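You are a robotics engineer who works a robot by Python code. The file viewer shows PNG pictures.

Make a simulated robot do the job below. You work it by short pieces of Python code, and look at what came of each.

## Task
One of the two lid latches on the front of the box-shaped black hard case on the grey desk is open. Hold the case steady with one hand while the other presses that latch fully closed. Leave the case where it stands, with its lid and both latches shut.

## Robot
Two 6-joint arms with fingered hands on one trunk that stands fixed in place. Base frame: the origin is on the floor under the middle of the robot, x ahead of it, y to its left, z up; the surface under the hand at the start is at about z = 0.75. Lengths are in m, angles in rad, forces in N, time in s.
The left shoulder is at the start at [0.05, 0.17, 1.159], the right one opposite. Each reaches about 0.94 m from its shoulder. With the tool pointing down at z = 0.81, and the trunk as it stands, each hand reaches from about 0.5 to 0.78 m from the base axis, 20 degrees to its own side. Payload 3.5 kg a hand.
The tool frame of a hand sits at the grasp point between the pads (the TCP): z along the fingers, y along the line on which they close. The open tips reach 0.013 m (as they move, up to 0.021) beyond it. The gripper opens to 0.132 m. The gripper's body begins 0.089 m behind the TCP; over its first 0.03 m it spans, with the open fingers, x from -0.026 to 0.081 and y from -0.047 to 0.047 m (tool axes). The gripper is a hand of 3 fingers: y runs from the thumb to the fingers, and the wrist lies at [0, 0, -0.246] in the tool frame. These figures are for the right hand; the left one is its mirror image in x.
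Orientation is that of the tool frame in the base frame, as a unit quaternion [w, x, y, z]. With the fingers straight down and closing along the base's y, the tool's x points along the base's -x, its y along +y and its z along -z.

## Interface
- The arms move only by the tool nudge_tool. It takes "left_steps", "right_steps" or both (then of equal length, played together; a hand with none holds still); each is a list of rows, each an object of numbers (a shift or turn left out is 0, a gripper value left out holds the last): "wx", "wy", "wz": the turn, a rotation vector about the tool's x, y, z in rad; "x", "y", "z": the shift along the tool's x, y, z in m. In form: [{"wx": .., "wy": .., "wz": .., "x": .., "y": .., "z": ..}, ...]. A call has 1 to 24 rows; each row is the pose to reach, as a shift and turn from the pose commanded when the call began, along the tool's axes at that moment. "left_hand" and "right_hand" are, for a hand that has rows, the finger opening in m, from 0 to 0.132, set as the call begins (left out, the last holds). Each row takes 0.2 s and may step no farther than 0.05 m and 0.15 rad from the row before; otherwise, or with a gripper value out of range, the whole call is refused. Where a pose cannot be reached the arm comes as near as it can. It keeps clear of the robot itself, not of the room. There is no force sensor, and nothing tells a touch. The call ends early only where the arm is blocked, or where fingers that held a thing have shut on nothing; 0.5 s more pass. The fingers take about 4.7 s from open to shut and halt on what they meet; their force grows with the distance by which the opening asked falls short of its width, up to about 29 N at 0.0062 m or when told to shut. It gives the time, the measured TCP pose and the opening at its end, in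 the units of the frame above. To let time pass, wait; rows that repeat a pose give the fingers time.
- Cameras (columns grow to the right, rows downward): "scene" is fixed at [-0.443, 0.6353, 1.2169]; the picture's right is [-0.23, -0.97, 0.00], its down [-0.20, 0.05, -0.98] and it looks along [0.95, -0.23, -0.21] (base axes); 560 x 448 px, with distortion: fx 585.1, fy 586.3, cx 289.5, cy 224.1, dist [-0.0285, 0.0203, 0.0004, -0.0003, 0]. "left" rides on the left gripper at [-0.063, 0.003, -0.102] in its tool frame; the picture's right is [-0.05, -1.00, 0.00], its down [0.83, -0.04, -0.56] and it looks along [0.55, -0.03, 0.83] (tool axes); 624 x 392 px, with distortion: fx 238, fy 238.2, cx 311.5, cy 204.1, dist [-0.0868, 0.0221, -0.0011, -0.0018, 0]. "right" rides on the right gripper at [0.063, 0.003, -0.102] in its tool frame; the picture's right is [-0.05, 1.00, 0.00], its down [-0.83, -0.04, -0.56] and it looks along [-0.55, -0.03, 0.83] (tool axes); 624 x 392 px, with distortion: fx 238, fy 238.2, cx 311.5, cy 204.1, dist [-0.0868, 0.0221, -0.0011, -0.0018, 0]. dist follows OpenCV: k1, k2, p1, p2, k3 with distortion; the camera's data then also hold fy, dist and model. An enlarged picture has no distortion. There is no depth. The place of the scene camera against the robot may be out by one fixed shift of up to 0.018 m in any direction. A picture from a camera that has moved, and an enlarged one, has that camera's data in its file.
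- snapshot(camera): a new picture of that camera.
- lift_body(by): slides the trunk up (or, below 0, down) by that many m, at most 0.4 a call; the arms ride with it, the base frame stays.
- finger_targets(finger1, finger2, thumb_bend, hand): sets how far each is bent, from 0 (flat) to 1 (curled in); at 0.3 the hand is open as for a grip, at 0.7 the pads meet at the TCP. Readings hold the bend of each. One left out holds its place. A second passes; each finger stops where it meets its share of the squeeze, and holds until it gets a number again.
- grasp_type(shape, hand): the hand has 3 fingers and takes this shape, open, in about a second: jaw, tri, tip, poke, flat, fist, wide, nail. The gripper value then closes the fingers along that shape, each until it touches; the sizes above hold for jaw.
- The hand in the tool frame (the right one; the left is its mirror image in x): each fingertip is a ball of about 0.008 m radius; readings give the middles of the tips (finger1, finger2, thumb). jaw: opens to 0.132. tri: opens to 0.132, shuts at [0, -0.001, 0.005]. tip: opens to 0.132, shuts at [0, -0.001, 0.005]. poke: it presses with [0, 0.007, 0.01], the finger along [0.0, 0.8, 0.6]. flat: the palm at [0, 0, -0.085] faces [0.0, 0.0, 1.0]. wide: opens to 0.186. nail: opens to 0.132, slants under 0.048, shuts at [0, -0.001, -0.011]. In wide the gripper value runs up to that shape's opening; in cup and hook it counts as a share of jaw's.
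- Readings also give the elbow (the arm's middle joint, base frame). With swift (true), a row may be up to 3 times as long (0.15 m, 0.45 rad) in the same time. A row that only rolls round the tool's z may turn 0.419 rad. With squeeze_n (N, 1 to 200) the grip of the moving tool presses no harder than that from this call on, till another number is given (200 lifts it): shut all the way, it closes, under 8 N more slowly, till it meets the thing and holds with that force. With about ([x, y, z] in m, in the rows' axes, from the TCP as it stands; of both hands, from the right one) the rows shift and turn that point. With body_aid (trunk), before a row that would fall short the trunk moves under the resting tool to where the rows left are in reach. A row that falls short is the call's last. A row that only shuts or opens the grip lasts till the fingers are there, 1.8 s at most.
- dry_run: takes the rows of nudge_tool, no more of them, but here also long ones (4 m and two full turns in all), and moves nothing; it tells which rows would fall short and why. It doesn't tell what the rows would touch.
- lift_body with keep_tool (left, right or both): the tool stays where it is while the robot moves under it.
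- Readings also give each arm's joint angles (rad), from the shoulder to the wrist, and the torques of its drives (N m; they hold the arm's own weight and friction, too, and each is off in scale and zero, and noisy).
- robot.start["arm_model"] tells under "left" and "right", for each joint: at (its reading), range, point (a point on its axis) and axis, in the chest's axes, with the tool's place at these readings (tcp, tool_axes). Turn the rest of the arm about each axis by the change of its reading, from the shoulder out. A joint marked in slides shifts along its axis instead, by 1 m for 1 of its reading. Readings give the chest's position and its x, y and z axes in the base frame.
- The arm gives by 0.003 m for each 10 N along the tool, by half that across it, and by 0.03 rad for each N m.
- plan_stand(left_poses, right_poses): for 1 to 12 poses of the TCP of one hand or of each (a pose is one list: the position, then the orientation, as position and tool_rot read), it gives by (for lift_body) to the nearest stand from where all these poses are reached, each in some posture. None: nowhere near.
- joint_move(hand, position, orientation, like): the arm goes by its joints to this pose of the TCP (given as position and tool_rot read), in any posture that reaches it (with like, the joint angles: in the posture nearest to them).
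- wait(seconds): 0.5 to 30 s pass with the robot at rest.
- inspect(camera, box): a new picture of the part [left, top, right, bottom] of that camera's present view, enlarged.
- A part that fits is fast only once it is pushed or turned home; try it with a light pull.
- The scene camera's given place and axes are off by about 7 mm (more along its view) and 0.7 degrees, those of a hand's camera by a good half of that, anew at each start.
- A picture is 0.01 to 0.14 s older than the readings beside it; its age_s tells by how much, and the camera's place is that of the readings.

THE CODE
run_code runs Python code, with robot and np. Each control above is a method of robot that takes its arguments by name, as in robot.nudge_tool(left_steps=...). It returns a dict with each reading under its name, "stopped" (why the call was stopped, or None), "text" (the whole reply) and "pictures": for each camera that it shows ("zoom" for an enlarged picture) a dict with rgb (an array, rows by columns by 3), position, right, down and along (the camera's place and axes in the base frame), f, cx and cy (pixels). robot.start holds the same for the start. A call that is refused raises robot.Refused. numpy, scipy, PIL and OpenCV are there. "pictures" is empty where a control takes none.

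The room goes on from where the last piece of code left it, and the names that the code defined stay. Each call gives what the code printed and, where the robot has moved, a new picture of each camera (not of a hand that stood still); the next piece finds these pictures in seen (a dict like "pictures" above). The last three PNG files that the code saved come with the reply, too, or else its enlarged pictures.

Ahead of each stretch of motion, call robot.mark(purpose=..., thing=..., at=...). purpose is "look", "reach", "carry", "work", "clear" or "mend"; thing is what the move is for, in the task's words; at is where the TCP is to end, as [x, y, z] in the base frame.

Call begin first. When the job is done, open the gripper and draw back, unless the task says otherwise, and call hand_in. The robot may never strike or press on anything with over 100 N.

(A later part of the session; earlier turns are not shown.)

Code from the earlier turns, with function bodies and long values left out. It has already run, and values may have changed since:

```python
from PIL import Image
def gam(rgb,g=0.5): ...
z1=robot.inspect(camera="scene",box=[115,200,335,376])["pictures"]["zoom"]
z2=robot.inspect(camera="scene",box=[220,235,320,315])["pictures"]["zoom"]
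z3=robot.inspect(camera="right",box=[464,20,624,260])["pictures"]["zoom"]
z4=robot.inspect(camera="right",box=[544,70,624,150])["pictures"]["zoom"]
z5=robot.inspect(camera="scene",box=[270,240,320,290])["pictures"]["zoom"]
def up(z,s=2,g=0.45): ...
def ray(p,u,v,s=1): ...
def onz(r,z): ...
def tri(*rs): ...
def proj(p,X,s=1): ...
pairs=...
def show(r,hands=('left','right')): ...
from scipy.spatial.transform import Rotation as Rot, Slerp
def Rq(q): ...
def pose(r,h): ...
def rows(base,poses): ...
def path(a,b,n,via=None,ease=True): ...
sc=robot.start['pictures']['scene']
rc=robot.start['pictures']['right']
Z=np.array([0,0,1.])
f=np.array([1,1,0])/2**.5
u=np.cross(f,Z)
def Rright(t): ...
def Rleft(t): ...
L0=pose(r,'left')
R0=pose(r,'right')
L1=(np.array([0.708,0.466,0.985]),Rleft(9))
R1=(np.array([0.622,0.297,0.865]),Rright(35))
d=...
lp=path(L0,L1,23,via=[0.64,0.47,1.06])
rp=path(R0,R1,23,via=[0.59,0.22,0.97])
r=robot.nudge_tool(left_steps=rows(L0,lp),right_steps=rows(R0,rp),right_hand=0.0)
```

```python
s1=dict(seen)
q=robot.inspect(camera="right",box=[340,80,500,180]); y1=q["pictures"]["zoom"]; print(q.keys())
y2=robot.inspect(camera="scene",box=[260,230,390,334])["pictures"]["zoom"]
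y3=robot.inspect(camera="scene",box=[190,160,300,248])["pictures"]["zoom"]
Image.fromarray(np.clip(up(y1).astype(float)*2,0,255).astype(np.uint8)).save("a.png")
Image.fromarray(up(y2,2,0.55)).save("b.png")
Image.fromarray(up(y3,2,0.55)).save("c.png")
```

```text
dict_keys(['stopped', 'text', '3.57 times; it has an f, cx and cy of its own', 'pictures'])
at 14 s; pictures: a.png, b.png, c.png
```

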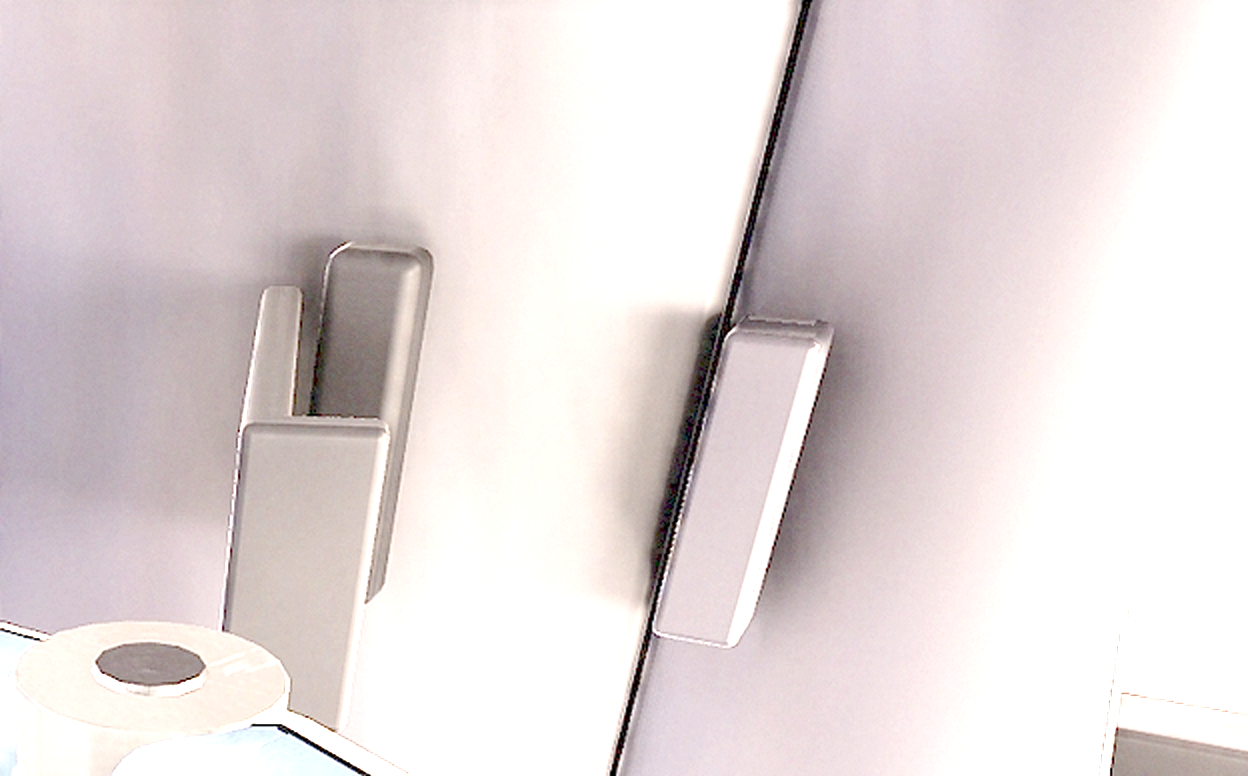

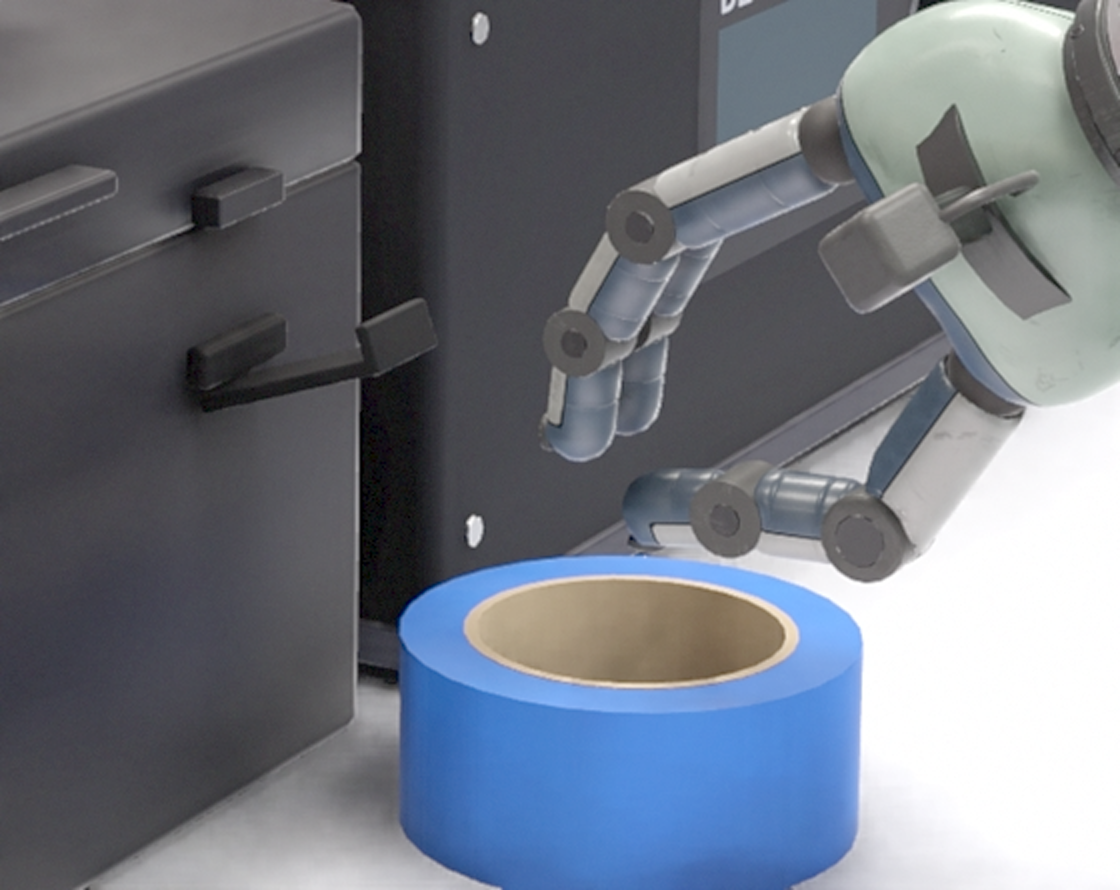

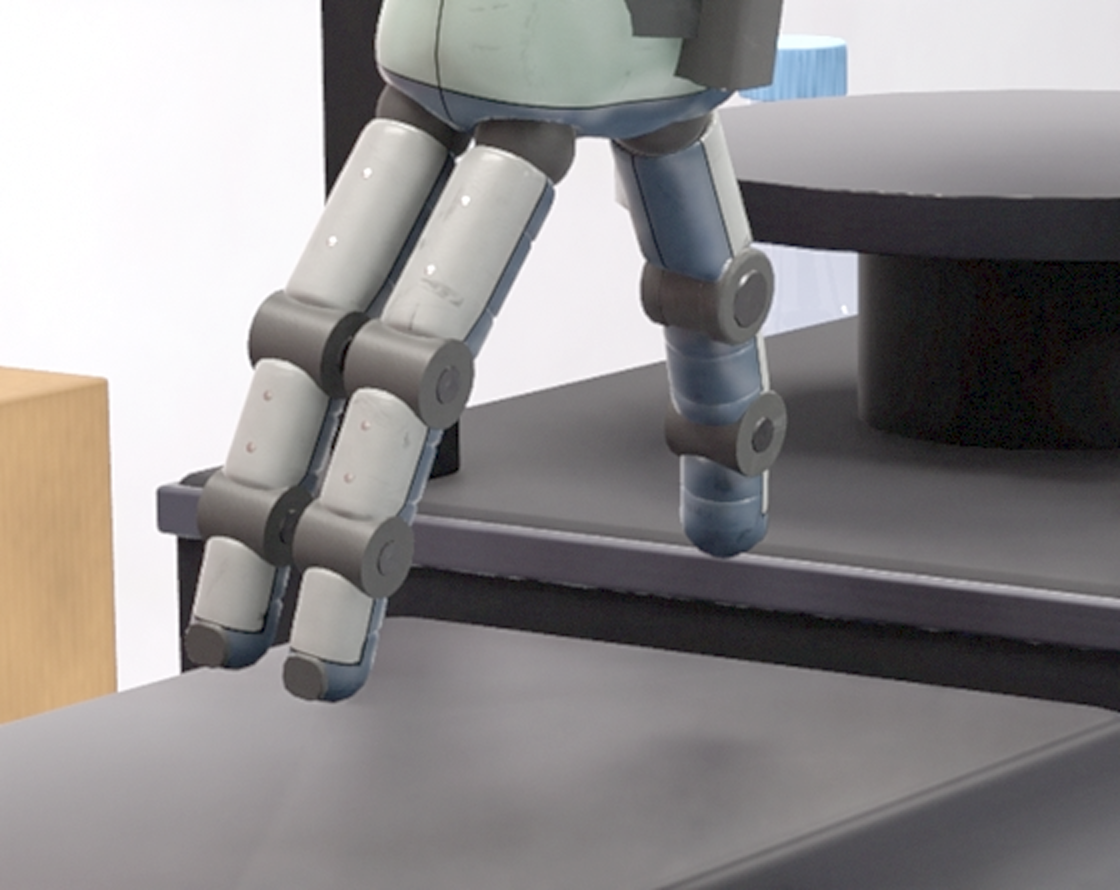

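```python
P3={'hook tip near':(388,424),'elbow near':(241,428),'keeper top near':(820,338),'keeper top far':(732,646),'keeper bot near':(728,333),'keeper bot far':(654,634),'hinge top near':(420,255)}
for k,c in P3.items():
    a,b=pairs[k]
    print(k,'all',*tri(ray(z5,*a,2),ray(z4,*b,2),ray(y1,*c,2)),'| hand',*tri(ray(z4,*b,2),ray(y1,*c,2)))
Lp,LR=pose(r,'left'); Rp,RR=pose(r,'right')
for t,obs in zip(r['left_fingertips'],[(234,628),(331,660),(724,515)]): print(Lp+LR.apply(t),proj(y3,Lp+LR.apply(t),2),obs)
for t,obs in zip(r['right_fingertips'],[(580,427),(632,404),(655,507)]): print(Rp+RR.apply(t),proj(y2,Rp+RR.apply(t),2),obs, proj(s1['right'],Rp+RR.apply(t)))
y4=robot.inspect(camera="left",box=[200,220,420,358])["pictures"]["zoom"]
Image.fromarray(up(y4,2,0.55)).save("a.png")
y5=robot.snapshot(camera="right")["pictures"]["right"]
Image.fromarray(up(y5,2,0.45)).save("b.png")
```

```text
hook tip near all [0.6537 0.3509 0.8841] [0.0013, 0.0017, 0.0022] | hand [0.6548 0.3529 0.8825] [0.0015, 0.0015]
elbow near all [0.6507 0.3476 0.8735] [0.0013, 0.0012, 0.0019] | hand [0.652  0.3498 0.8718] [0.0008, 0.0008]
keeper top near all [0.6803 0.3786 0.9103] [0.0011, 0.0017, 0.0021] | hand [0.6813 0.3804 0.9092] [0.0016, 0.0016]
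keeper top far all [0.7013 0.3577 0.9104] [0.0011, 0.0011, 0.0015] | hand [0.702  0.359  0.9094] [0.0009, 0.0009]
keeper bot near all [0.6804 0.3785 0.9028] [0.0011, 0.0016, 0.0019] | hand [0.6813 0.3802 0.9017] [0.0014, 0.0014]
keeper bot far all [0.7014 0.3575 0.9031] [0.0011, 0.0011, 0.0015] | hand [0.7021 0.3588 0.902 ] [0.001, 0.001]
hinge top near all [0.6793 0.3829 0.873 ] [0.0015, 0.0019, 0.0021] | hand [0.6804 0.3849 0.8711] [0.0016, 0.0016]
[0.665  0.5286 0.9823] [214.4858 647.0827] (234, 628)
[0.6473 0.511  0.9797] [318.5409 675.2532] (331, 660)
[0.7609 0.4135 0.9826] [717.5431 526.9113] (724, 515)
[0.618  0.3094 0.8667] [569.2204 434.1262] (580, 427) [318.8816 169.2507]
[0.6347 0.2917 0.8675] [621.0026 404.8406] (632, 404) [320.8288 210.38  ]
[0.6082 0.2829 0.833 ] [689.5256 578.4945] (655, 507) [239.0358 195.0764]
at 14 s; pictures: a.png, b.png
```

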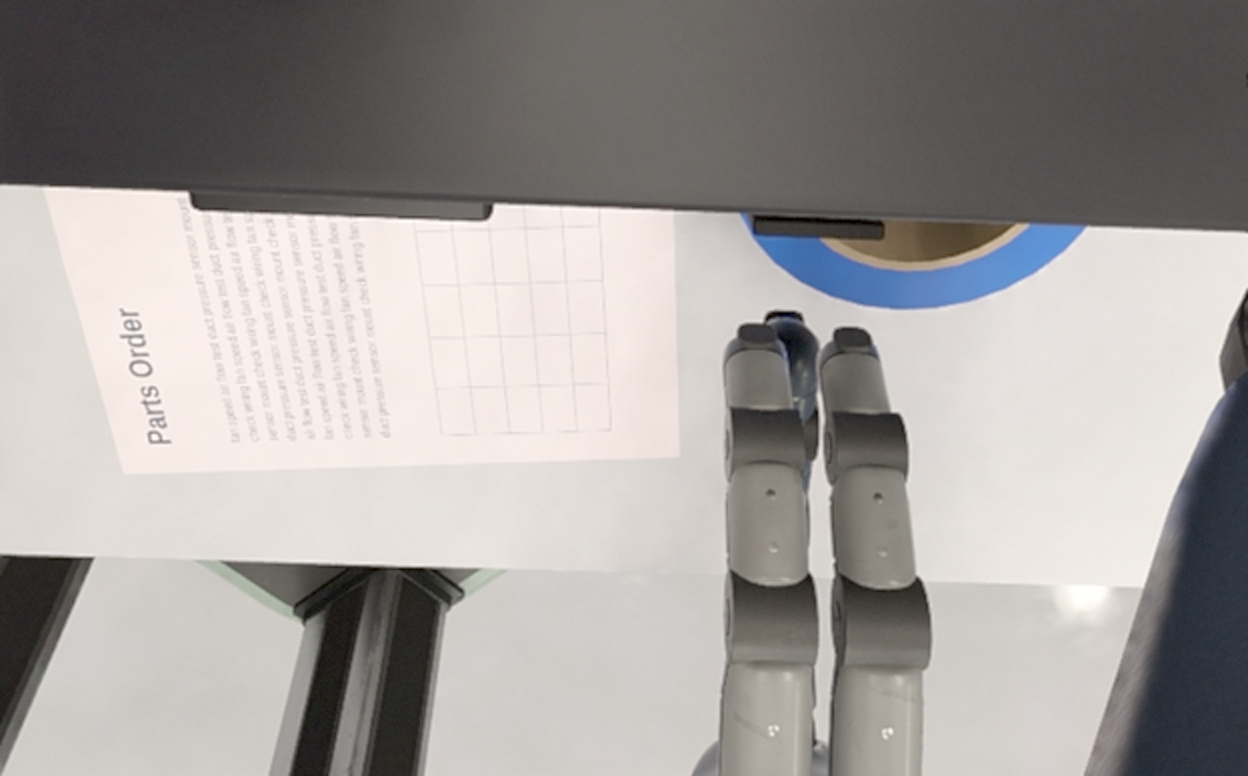

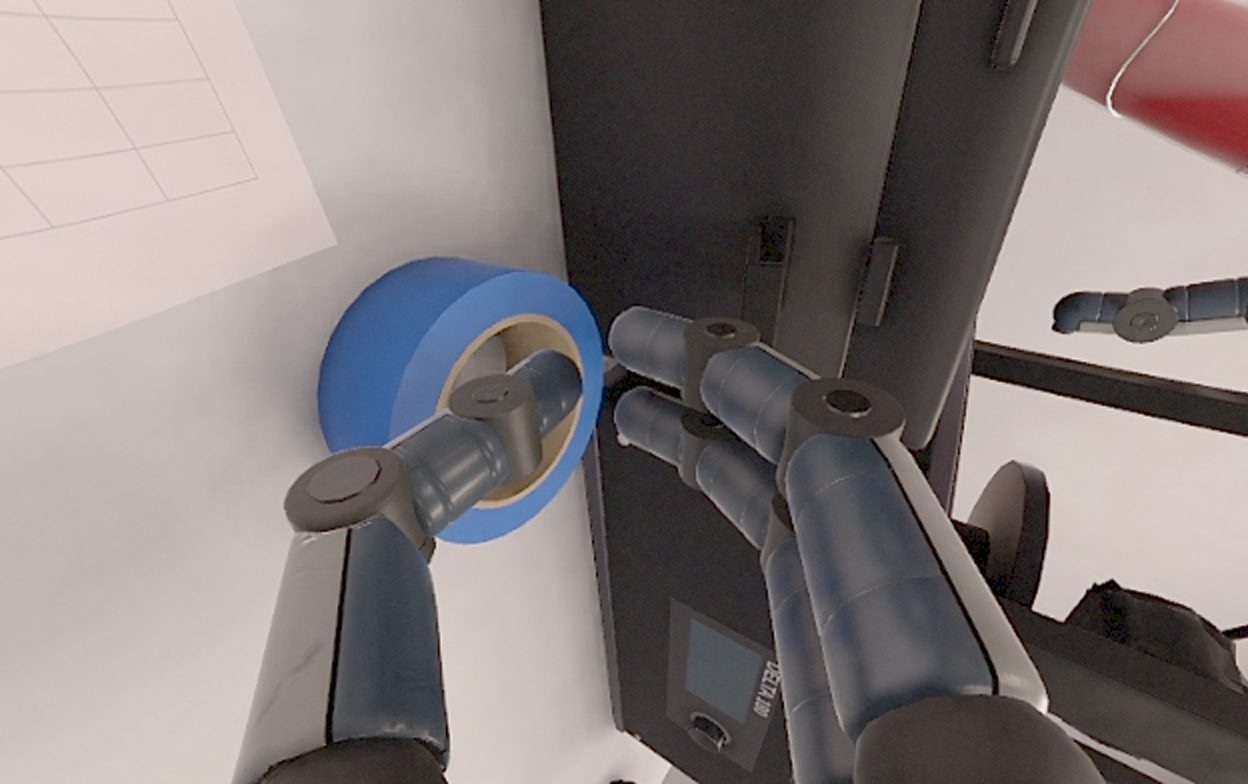

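```python
print('latch end from left cam',onz(ray(y4,819,236,2),0.884)@u,onz(ray(y4,819,236,2),0.873)@u,'fingers',onz(ray(y4,803,355,2),0.867)@u,Rp@u)
robot.mark(purpose="reach",thing="open lid latch",at=R1[0].tolist())
r=robot.finger_targets(finger1=0.3,finger2=0.3,thumb_bend=1.0,hand="right"); show(r,['right'])
y2=robot.inspect(camera="scene",box=[260,230,390,334])["pictures"]["zoom"]
Image.fromarray(up(y2,2,0.55)).save("b.png")
```

```text
latch end from left cam 0.2194182182570463 0.22203900157620032 fingers 0.22375110775072596 0.23037538931057716
t 15.6 stopped None chest [-0.0005, 0.0012, 1.1588]
  right position [0.6217, 0.2959, 0.8665]
  right tool_rot [0.177, 0.34, 0.82, 0.426]
  right width 0.0482
  right shape fingers
  right bend [0.33, 0.33, 1.0]
  right fingertips [[0.0122, 0.0691, 0.0062], [-0.0126, 0.069, 0.0058], [0.0005, 0.026, -0.0393]]
  right joint angles [-0.648, 1.297, 0.0, 0.136, 0.323, -0.358, -0.384]
  right joint torques [0.53, 12.73, 1.92, -5.18, -0.14, 0.6, -0.19]
at 16 s; pictures: scene, right, b.png
```

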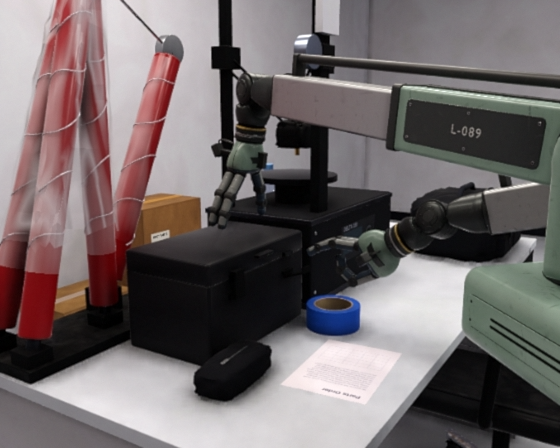

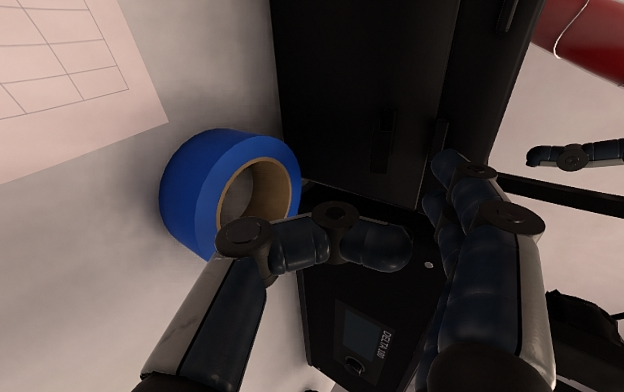

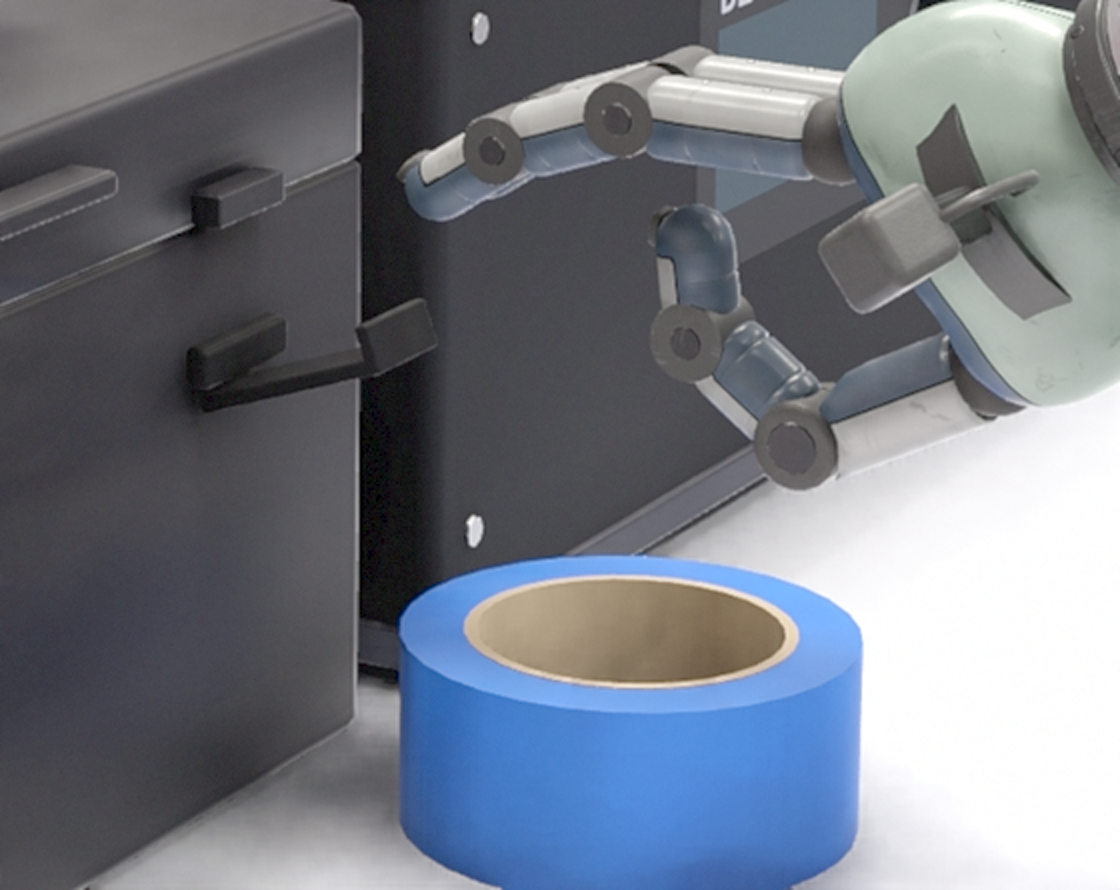

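```python
O=np.array([0.6915,0.369,0])+0.007*f   # case face at the latch's middle
O=O+u*(0.2283-O@u)
TIP=np.array([0,0.074,0.005])
def rpose(n,z,t):
    R=Rright(t); return (O-n*f+z*Z-R.apply(TIP),R)
def tipnz(r):
    p,R=pose(r,'right'); out=[]
    for t in r['right_fingertips']:
        X=p+R.apply(t); out.append([-(X-O)@f,(X-O)@u,X[2]])
    return np.array(out)
print(tipnz(r))
Lc=pose(r,'left'); Rc=pose(r,'right'); tl0=np.array(r['left_joint torques'])
L2=(np.array([0.708,0.466,0.956]),Rleft(9)*Rot.from_rotvec([-0.016,0,0]))
L3=(np.array([0.708,0.466,0.946]),L2[1])
R2=rpose(0.068,0.857,41)
lp=path(Lc,L2,6)+path(L2,L3,4,ease=False)
rp=path(Rc,R2,10,via=(Rc[0]+R2[0])/2-0.012*f)
robot.mark(purpose="reach",thing="black hard case (hold it steady by its lid)",at=L3[0].tolist())
r=robot.nudge_tool(left_steps=rows(Lc,lp),right_steps=rows(Rc,rp)); show(r); print(tipnz(r)); print(np.array(r['left_joint torques'])-tl0)
Lc=L3; Rc=R2
y2=robot.inspect(camera="scene",box=[260,230,390,334])["pictures"]["zoom"]
y3=robot.inspect(camera="scene",box=[190,180,300,268])["pictures"]["zoom"]
Image.fromarray(up(y2,2,0.55)).save("b.png"); Image.fromarray(up(y3,2,0.55)).save("c.png")
```

```text
[[ 0.0632 -0.0101  0.9195]
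 [ 0.0637  0.0147  0.9196]
 [ 0.1253  0.0015  0.9104]]
t 18.2 stopped None chest [-0.0013, -0.0005, 1.1592]
  left position [0.7083, 0.4644, 0.9516]
  left tool_rot [0.069, -0.382, 0.921, 0.036]
  left width 0.1323
  left shape jaw
  left bend [0.3, 0.29, 0.29]
  left fingertips [[-0.0129, 0.0743, 0.0061], [0.0116, 0.0754, 0.0045], [0.0007, -0.076, 0.0038]]
  left joint angles [0.396, 1.623, 0.0, 0.267, -0.073, -1.484, 1.963]
  left joint torques [-0.15, 4.6, 0.2, -0.65, 0.23, -0.69, -0.06]
  right position [0.6098, 0.2888, 0.8047]
  right tool_rot [0.157, 0.349, 0.84, 0.385]
  right width 0.049
  right shape fingers
  right bend [0.3, 0.3, 1.0]
  right fingertips [[0.0115, 0.0732, 0.0045], [-0.0124, 0.0737, 0.0051], [0.0007, 0.0287, -0.0372]]
  right joint angles [-0.649, 1.227, 0.0, 0.154, 0.281, -0.386, -0.346]
  right joint torques [0.22, 13.01, 2.33, -7.09, -0.18, 0.52, -0.2]
[[ 0.0702 -0.0126  0.8572]
 [ 0.0694  0.0113  0.857 ]
 [ 0.1308 -0.0018  0.8507]]
[-0.44 -9.57  0.12 -4.5   0.36 -0.8  -0.08]
at 18 s; pictures: scene, right, left, b.png, c.png
```

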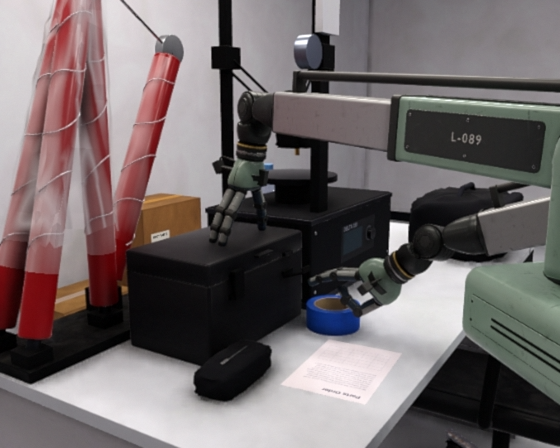

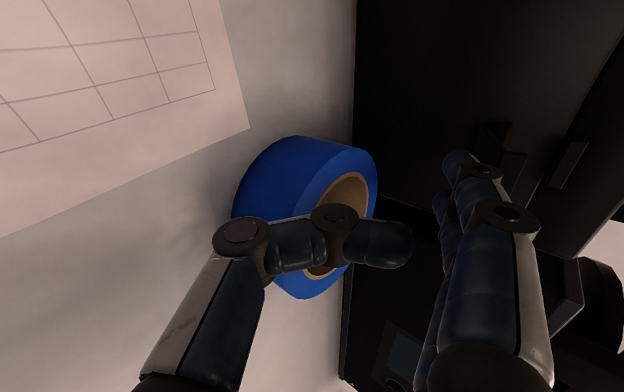

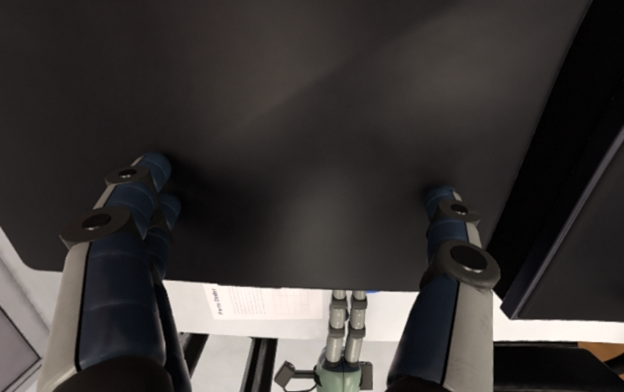

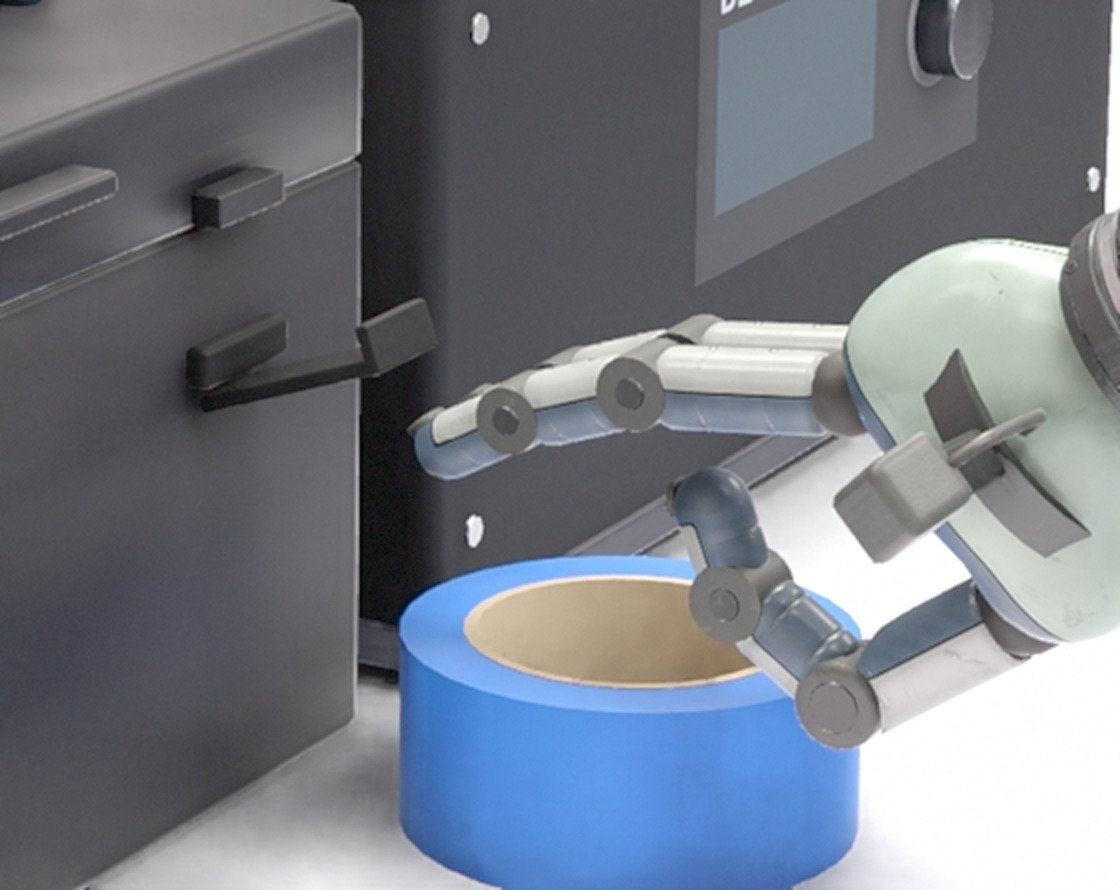

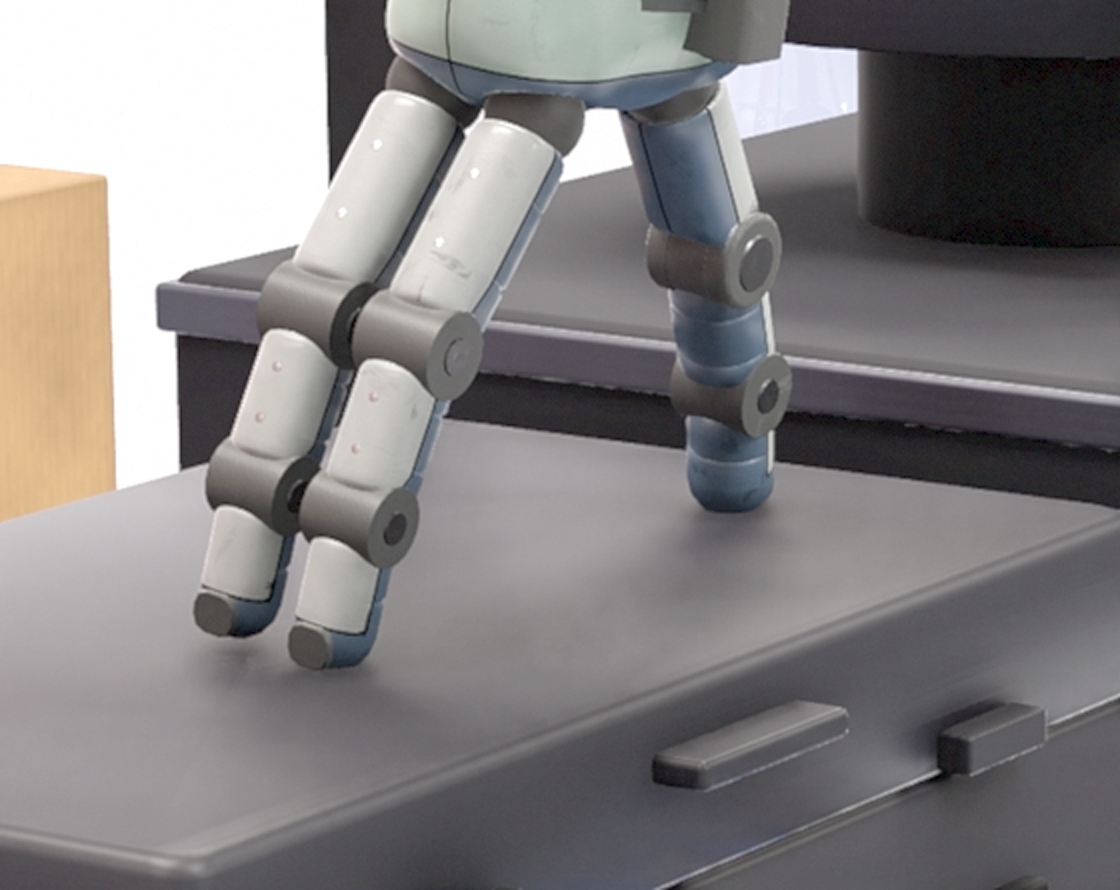

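```python
def onu(rr,uu):
    t=(uu-(rr[0]-O)@u)/(rr[1]@u); X=rr[0]+t*rr[1]; return np.array([-(X-O)@f,X[2]])
def nuz(X): return np.array([-(X-O)@f,(X-O)@u,X[2]])
for n_,uv,uu in [('knuckle',(833,705),-0.012),('knuckle bottom',(840,748),-0.012),('distal j',(722,603),-0.011),('thumb tip',(712,503),-0.002),('f1 tip',(447,447),-0.0126),('elbow',(378,376),-0.0135),('hook',(358,325),-0.0135),('root',(205,411),-0.0135),('keeper top',(218,200),-0.0145)]:
    print(n_,onu(ray(y2,*uv,2),uu))
for uv in [(399,632),(861,640),(630,556),(630,712),(631,631)]: print('tape',nuz(onz(ray(y2,*uv,2),0.80)))
# shut latch (picture z2)
for uu in (-0.19,-0.195,-0.2): print(uu,[onu(ray(z2,*uv),uu) for uv in [(86,205),(88,362),(57,203),(64,222),(64,247)]])
```

```text
knuckle [0.1702 0.815 ]
knuckle bottom [0.1721 0.8051]
distal j [0.1414 0.8335]
thumb tip [0.134  0.8536]
f1 tip [0.0702 0.8591]
elbow [0.052  0.8738]
hook [0.0464 0.8853]
root [0.0039 0.8573]
keeper top [0.0083 0.9106]
tape [0.0419 0.0145 0.8   ]
tape [0.1401 0.0684 0.8   ]
tape [0.0636 0.0945 0.8   ]
tape [ 0.1151 -0.0045  0.8   ]
tape [0.0897 0.0448 0.8   ]
-0.19 [array([0.0134, 0.917 ]), array([0.0129, 0.8643]), array([0.0018, 0.9159]), array([0.0044, 0.91  ]), array([0.0042, 0.9015])]
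-0.195 [array([0.0172, 0.9189]), array([0.0167, 0.8665]), array([0.0056, 0.9178]), array([0.0083, 0.9119]), array([0.0081, 0.9035])]
-0.2 [array([0.021 , 0.9208]), array([0.0205, 0.8687]), array([0.0095, 0.9196]), array([0.0121, 0.9138]), array([0.0119, 0.9055])]
at 18 s; pictures: none, as the robot has not moved
```

```python
def arc(th,s=0.039,o=0.020):
    t=np.radians(th); return (0.005+s*np.sin(t)+o*np.cos(t),0.868+s*np.cos(t)-o*np.sin(t))
pts=[(0.061,0.856),(0.054,0.8565),(0.049,0.860)]+[arc(a) for a in (64,56,48,40,32,24,17,11,6,2)]+[(0.0235,0.907),(0.021,0.907)]
rp=[rpose(n,z,41) for n,z in pts]
L4=(L3[0]-0.003*Z,L3[1]); lp=path(Lc,L4,3,ease=False); lp+=[L4]*(len(rp)-3)
tr0=np.array(r['right_joint torques'])
robot.mark(purpose="work",thing="open lid latch",at=rp[-1][0].tolist())
r=robot.nudge_tool(left_steps=rows(Lc,lp),right_steps=rows(Rc,rp)); show(r); print(tipnz(r)); print(np.array(r['left_joint torques'])-tl0,np.array(r['right_joint torques'])-tr0)
Lc=L4; Rc=rp[-1]
y2=robot.inspect(camera="scene",box=[220,235,320,315])["pictures"]["zoom"]
y1=robot.inspect(camera="right",box=[380,70,560,200])["pictures"]["zoom"]
Image.fromarray(up(y2,2,0.5)).save("b.png"); Image.fromarray(up(y1,2,0.4)).save("c.png")
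```

```text
t 21.9 stopped None chest [-0.002, -0.0002, 1.1585]
  left position [0.7083, 0.4642, 0.9514]
  left tool_rot [0.071, -0.382, 0.921, 0.036]
  left width 0.1322
  left shape jaw
  left bend [0.3, 0.29, 0.3]
  left fingertips [[-0.0129, 0.0743, 0.0061], [0.0116, 0.0754, 0.0045], [0.0007, -0.076, 0.0038]]
  left joint angles [0.396, 1.623, 0.0, 0.269, -0.072, -1.484, 1.963]
  left joint torques [0.24, 1.66, 0.0, -1.96, 0.06, -0.88, -0.03]
  right position [0.6408, 0.3208, 0.8573]
  right tool_rot [0.161, 0.347, 0.838, 0.39]
  right width 0.0488
  right shape fingers
  right bend [0.3, 0.31, 1.0]
  right fingertips [[0.0115, 0.0732, 0.0045], [-0.012, 0.0727, 0.006], [0.0003, 0.0272, -0.0375]]
  right joint angles [-0.661, 1.33, 0.0, 0.18, 0.211, -0.475, -0.267]
  right joint torques [0.9, 14.51, 1.95, 1.18, -0.05, 1.1, -0.17]
[[ 0.0263 -0.0135  0.9104]
 [ 0.0255  0.01    0.909 ]
 [ 0.0881 -0.0023  0.9023]]
[ -0.05 -12.51  -0.08  -5.81   0.19  -0.99  -0.05] [ 0.68  1.5  -0.38  8.27  0.13  0.58  0.03]
at 22 s; pictures: scene, right, b.png, c.png
```

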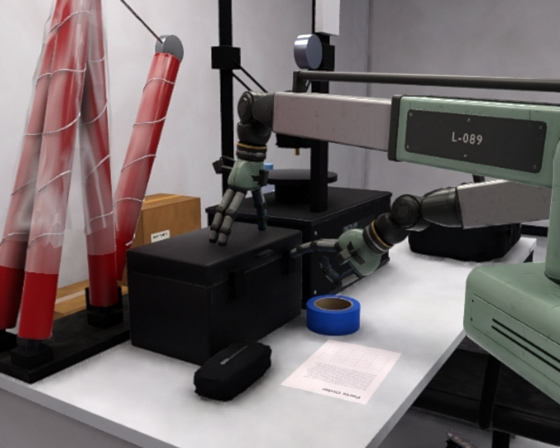

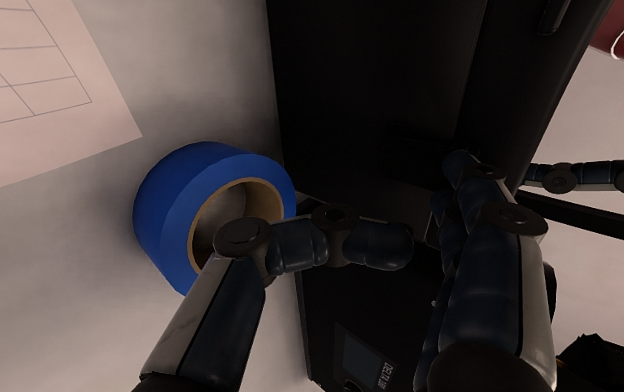

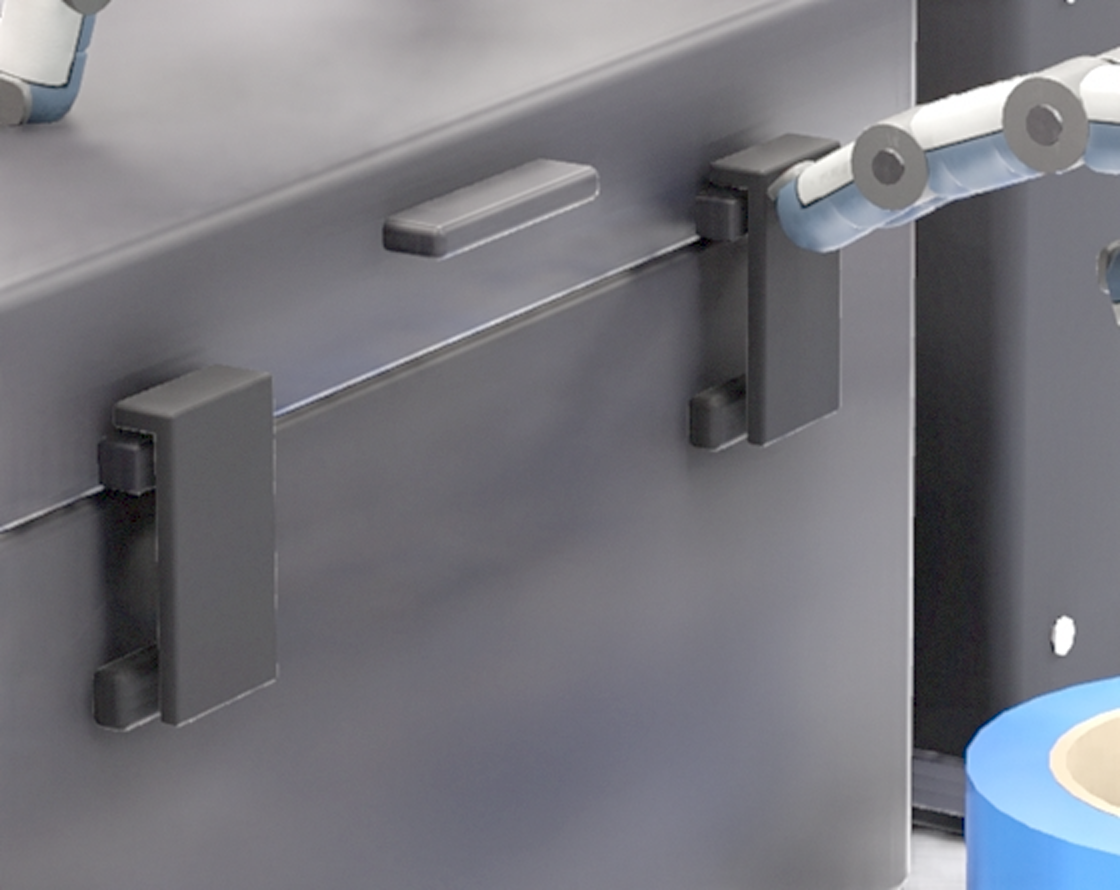

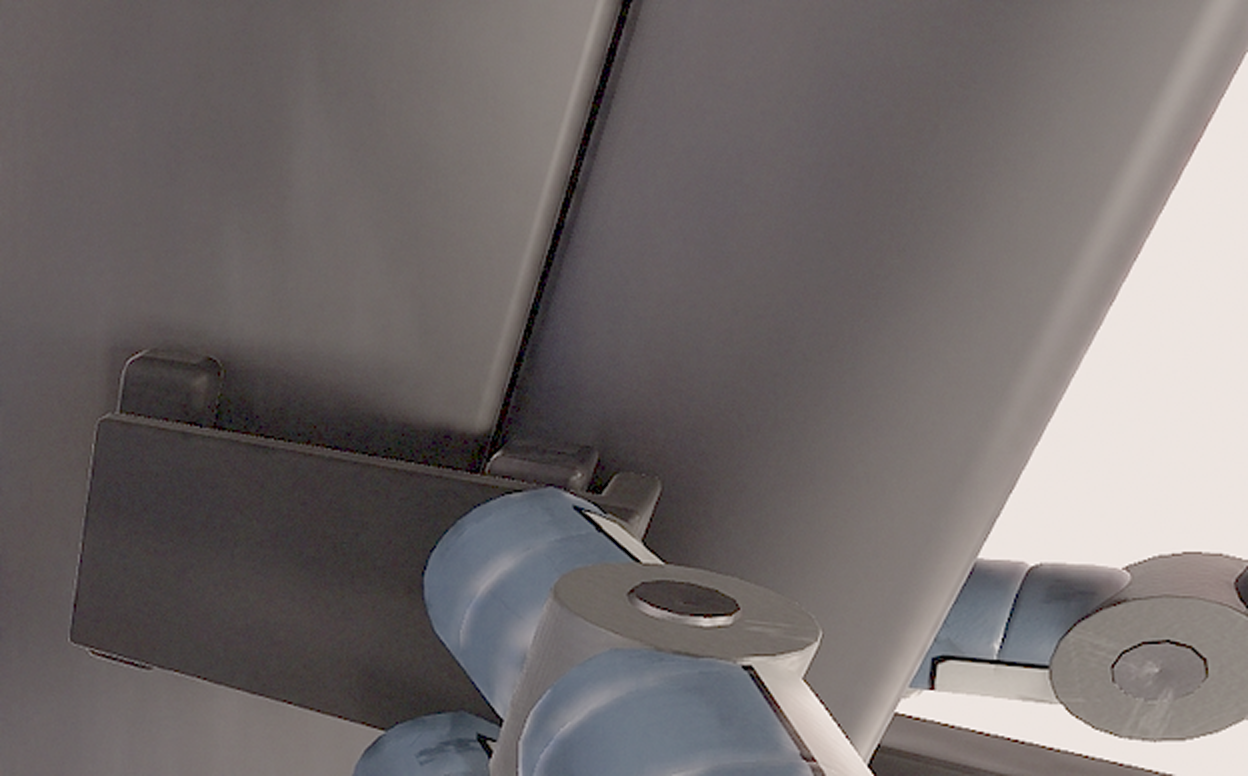

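```python
R5=rpose(0.125,0.95,41)
robot.mark(purpose="clear",thing="lid latch",at=R5[0].tolist())
r=robot.nudge_tool(right_steps=rows(Rc,path(Rc,R5,7,via=Rc[0]-0.05*f))); Rc=R5; show(r)
y2=robot.inspect(camera="scene",box=[220,235,320,315])["pictures"]["zoom"]
y6=robot.inspect(camera="scene",box=[270,240,320,290])["pictures"]["zoom"]
c=proj(r['pictures']['right'],O-0.012*f+0.89*Z) if 'right' in r['pictures'] else proj(robot.snapshot(camera='right')['pictures']['right'],O-0.012*f+0.89*Z)
y1=robot.inspect(camera="right",box=[int(c[0]-56),int(c[1]-35),int(c[0]+56),int(c[1]+35)])["pictures"]["zoom"]
Image.fromarray(up(y2,2,0.5)).save("a.png");Image.fromarray(up(y6,2,0.45)).save("b.png"); Image.fromarray(up(y1,2,0.35)).save("c.png")
```

```text
t 24.6 stopped None chest [-0.0016, -0.0, 1.1585]
  left position [0.7085, 0.464, 0.9517]
  left tool_rot [0.069, -0.382, 0.921, 0.037]
  left width 0.1322
  left shape jaw
  left bend [0.3, 0.29, 0.3]
  left fingertips [[-0.0129, 0.0743, 0.0061], [0.0116, 0.0754, 0.0045], [0.0007, -0.076, 0.0038]]
  left joint angles [0.394, 1.623, 0.0, 0.269, -0.073, -1.485, 1.963]
  left joint torques [0.5, 1.15, 0.03, -0.75, 0.02, -0.65, -0.03]
  right position [0.5688, 0.2486, 0.8977]
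  right tool_rot [0.159, 0.35, 0.839, 0.386]
  right width 0.0478
  right shape fingers
  right bend [0.3, 0.3, 1.0]
  right fingertips [[0.0115, 0.0732, 0.0045], [-0.0124, 0.0743, 0.0049], [0.0002, 0.0279, -0.0358]]
  right joint angles [-0.635, 1.367, 0.0, 0.073, 0.232, -0.524, -0.297]
  right joint torques [0.02, 11.01, 1.84, -3.43, -0.1, 0.6, -0.19]
at 25 s; pictures: scene, right, a.png, b.png, c.png
```

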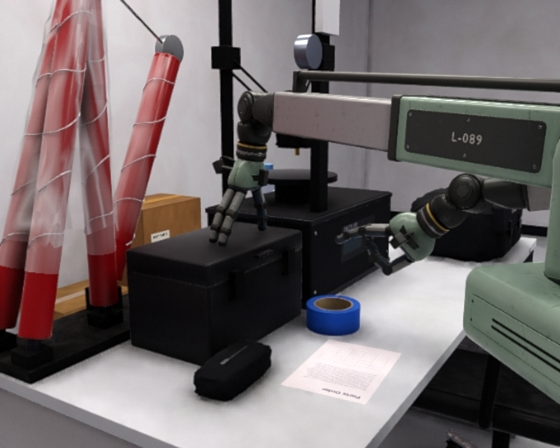

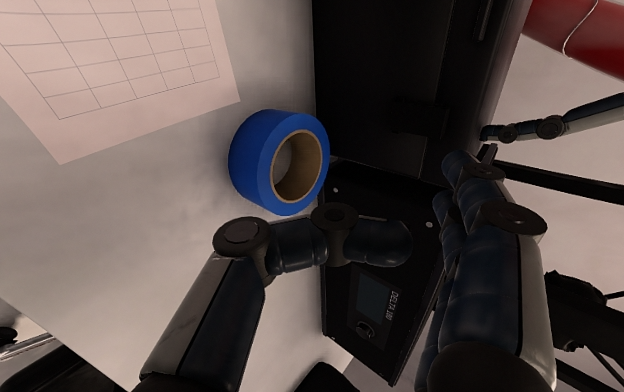

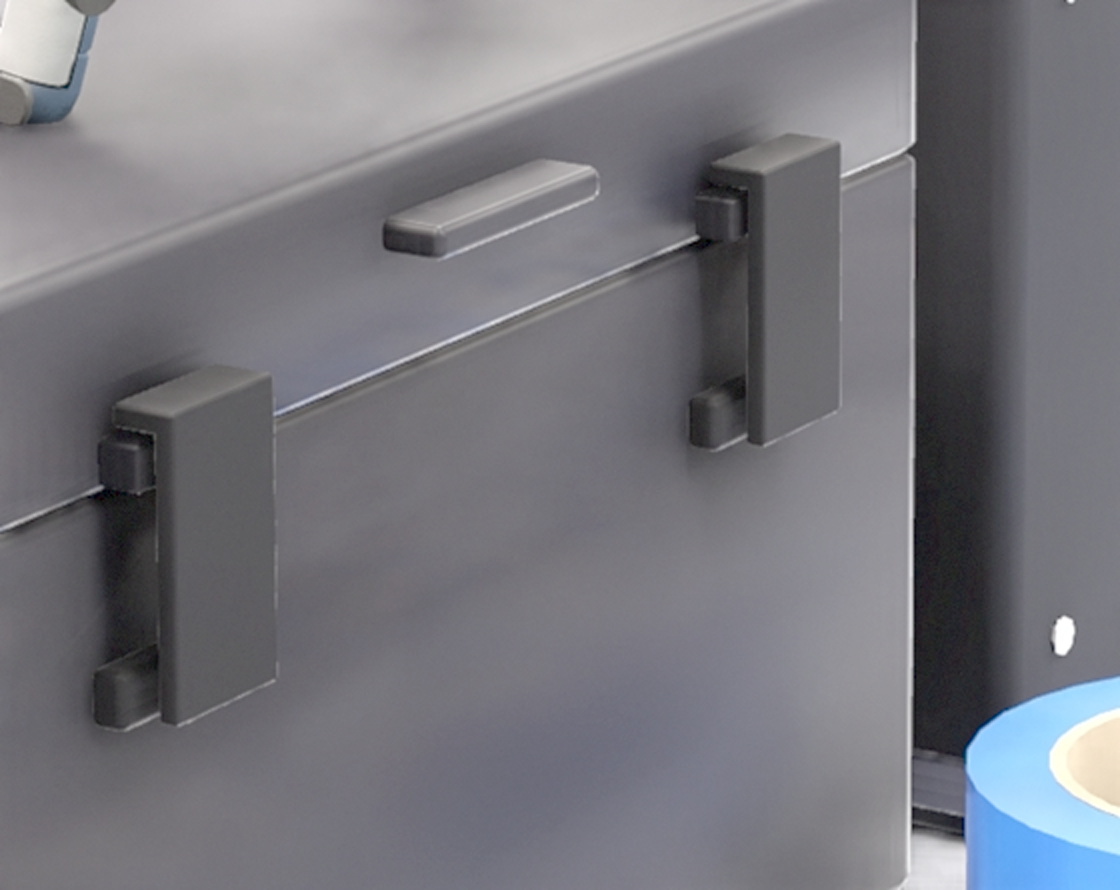

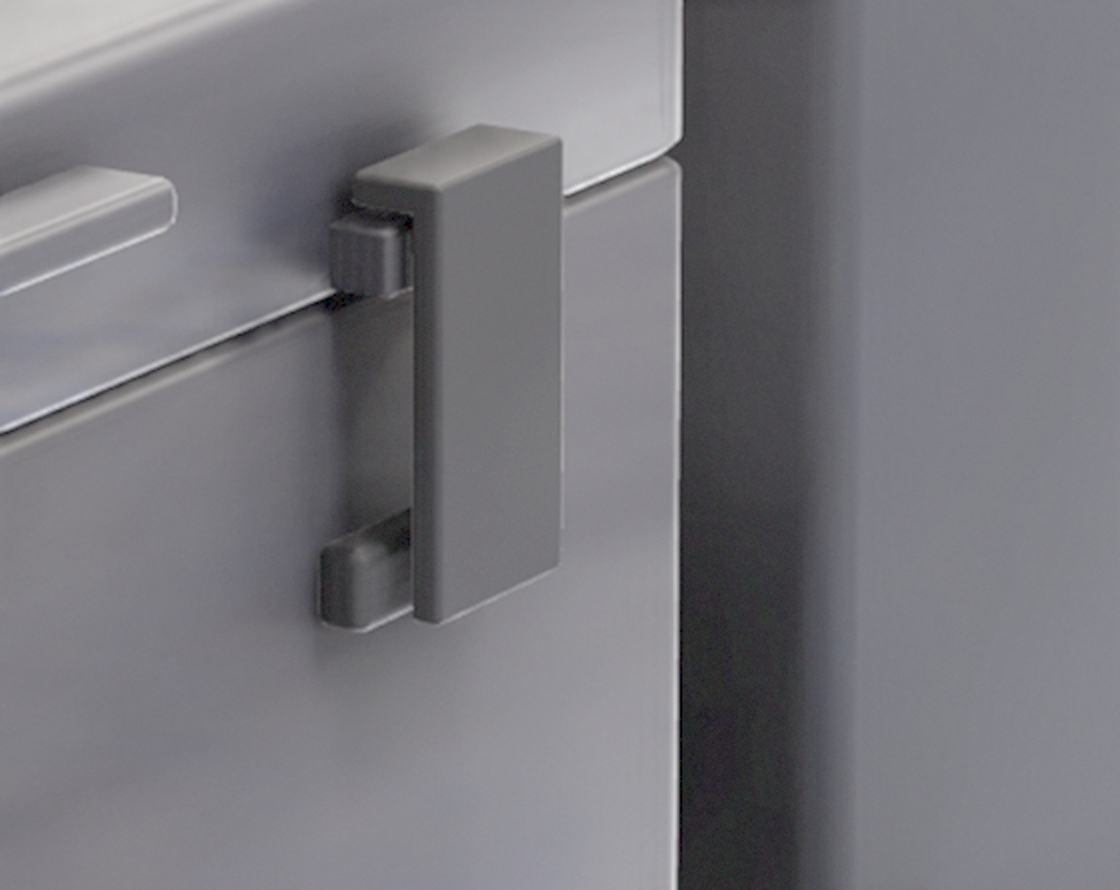

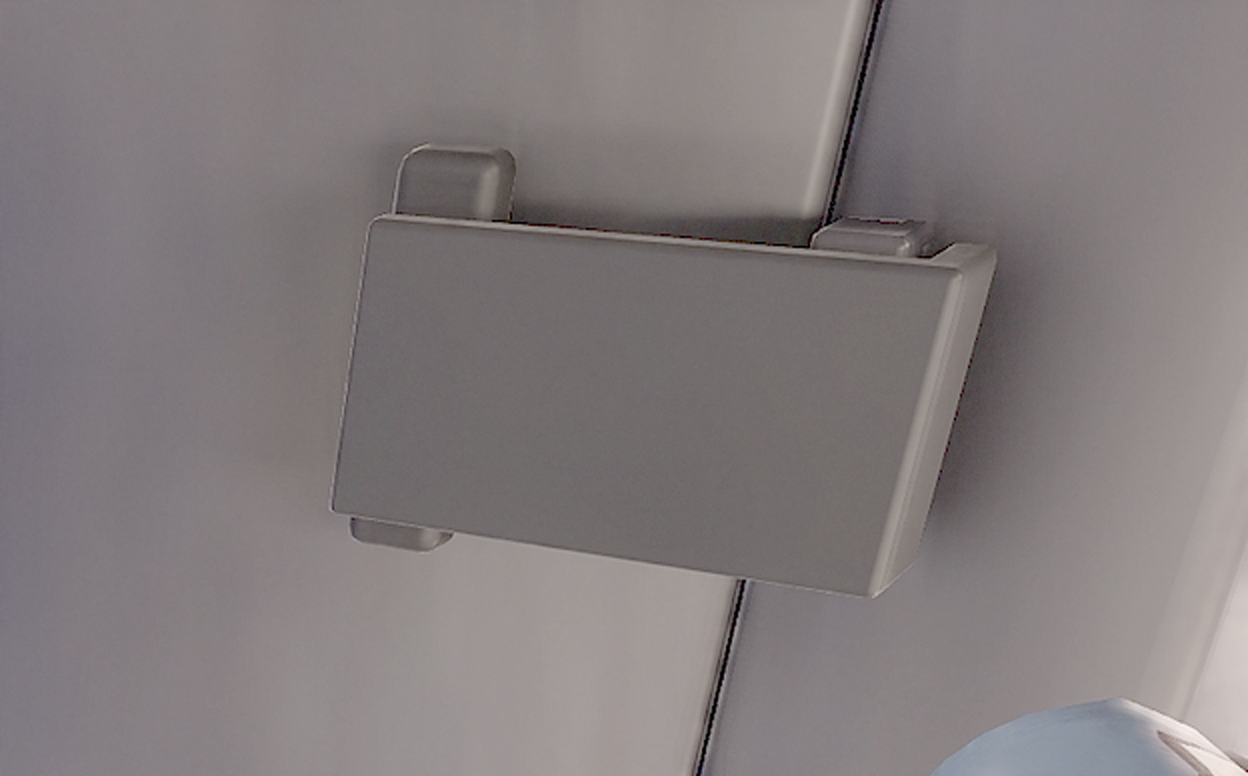

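```python
L5=(np.array([0.62,0.44,1.07]),Lc[1]); R6=rpose(0.16,0.99,41)
robot.mark(purpose="clear",thing="black hard case",at=L5[0].tolist())
r=robot.nudge_tool(left_steps=rows(Lc,path(Lc,L5,9,via=Lc[0]+0.09*Z)),right_steps=rows(Rc,path(Rc,R6,9)),right_hand=0.132); show(r)
y2=robot.inspect(camera="scene",box=[220,235,320,315])["pictures"]["zoom"]
y7=robot.inspect(camera="scene",box=[115,200,335,376])["pictures"]["zoom"]
Image.fromarray(up(y2,2,0.5)).save("a.png");Image.fromarray(np.hstack([gam(z1['rgb']),gam(y7['rgb'])])).save("b.png")
```

```text
t 27.7 stopped None chest [0.0003, 0.0011, 1.1575]
  left position [0.6205, 0.4376, 1.0708]
  left tool_rot [0.067, -0.382, 0.921, 0.038]
  left width 0.1315
  left shape jaw
  left bend [0.3, 0.3, 0.3]
  left fingertips [[-0.0129, 0.0743, 0.0061], [0.0123, 0.0732, 0.006], [-0.0005, -0.075, 0.0037]]
  left joint angles [0.408, 1.826, 0.0, 0.195, -0.075, -1.689, 1.932]
  left joint torques [0.32, 11.93, -0.01, 7.24, -0.09, 0.14, 0.04]
  right position [0.5449, 0.2249, 0.9375]
  right tool_rot [0.159, 0.35, 0.839, 0.385]
  right width 0.1321
  right shape jaw
  right bend [0.3, 0.3, 0.3]
  right fingertips [[0.0115, 0.0732, 0.0045], [-0.0129, 0.0743, 0.0062], [0.0002, -0.075, 0.0036]]
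  right joint angles [-0.625, 1.438, 0.0, 0.031, 0.22, -0.597, -0.284]
  right joint torques [0.73, 10.9, 1.88, -2.07, 0.01, 0.59, -0.3]
at 28 s; pictures: scene, right, left, a.png, b.png
```

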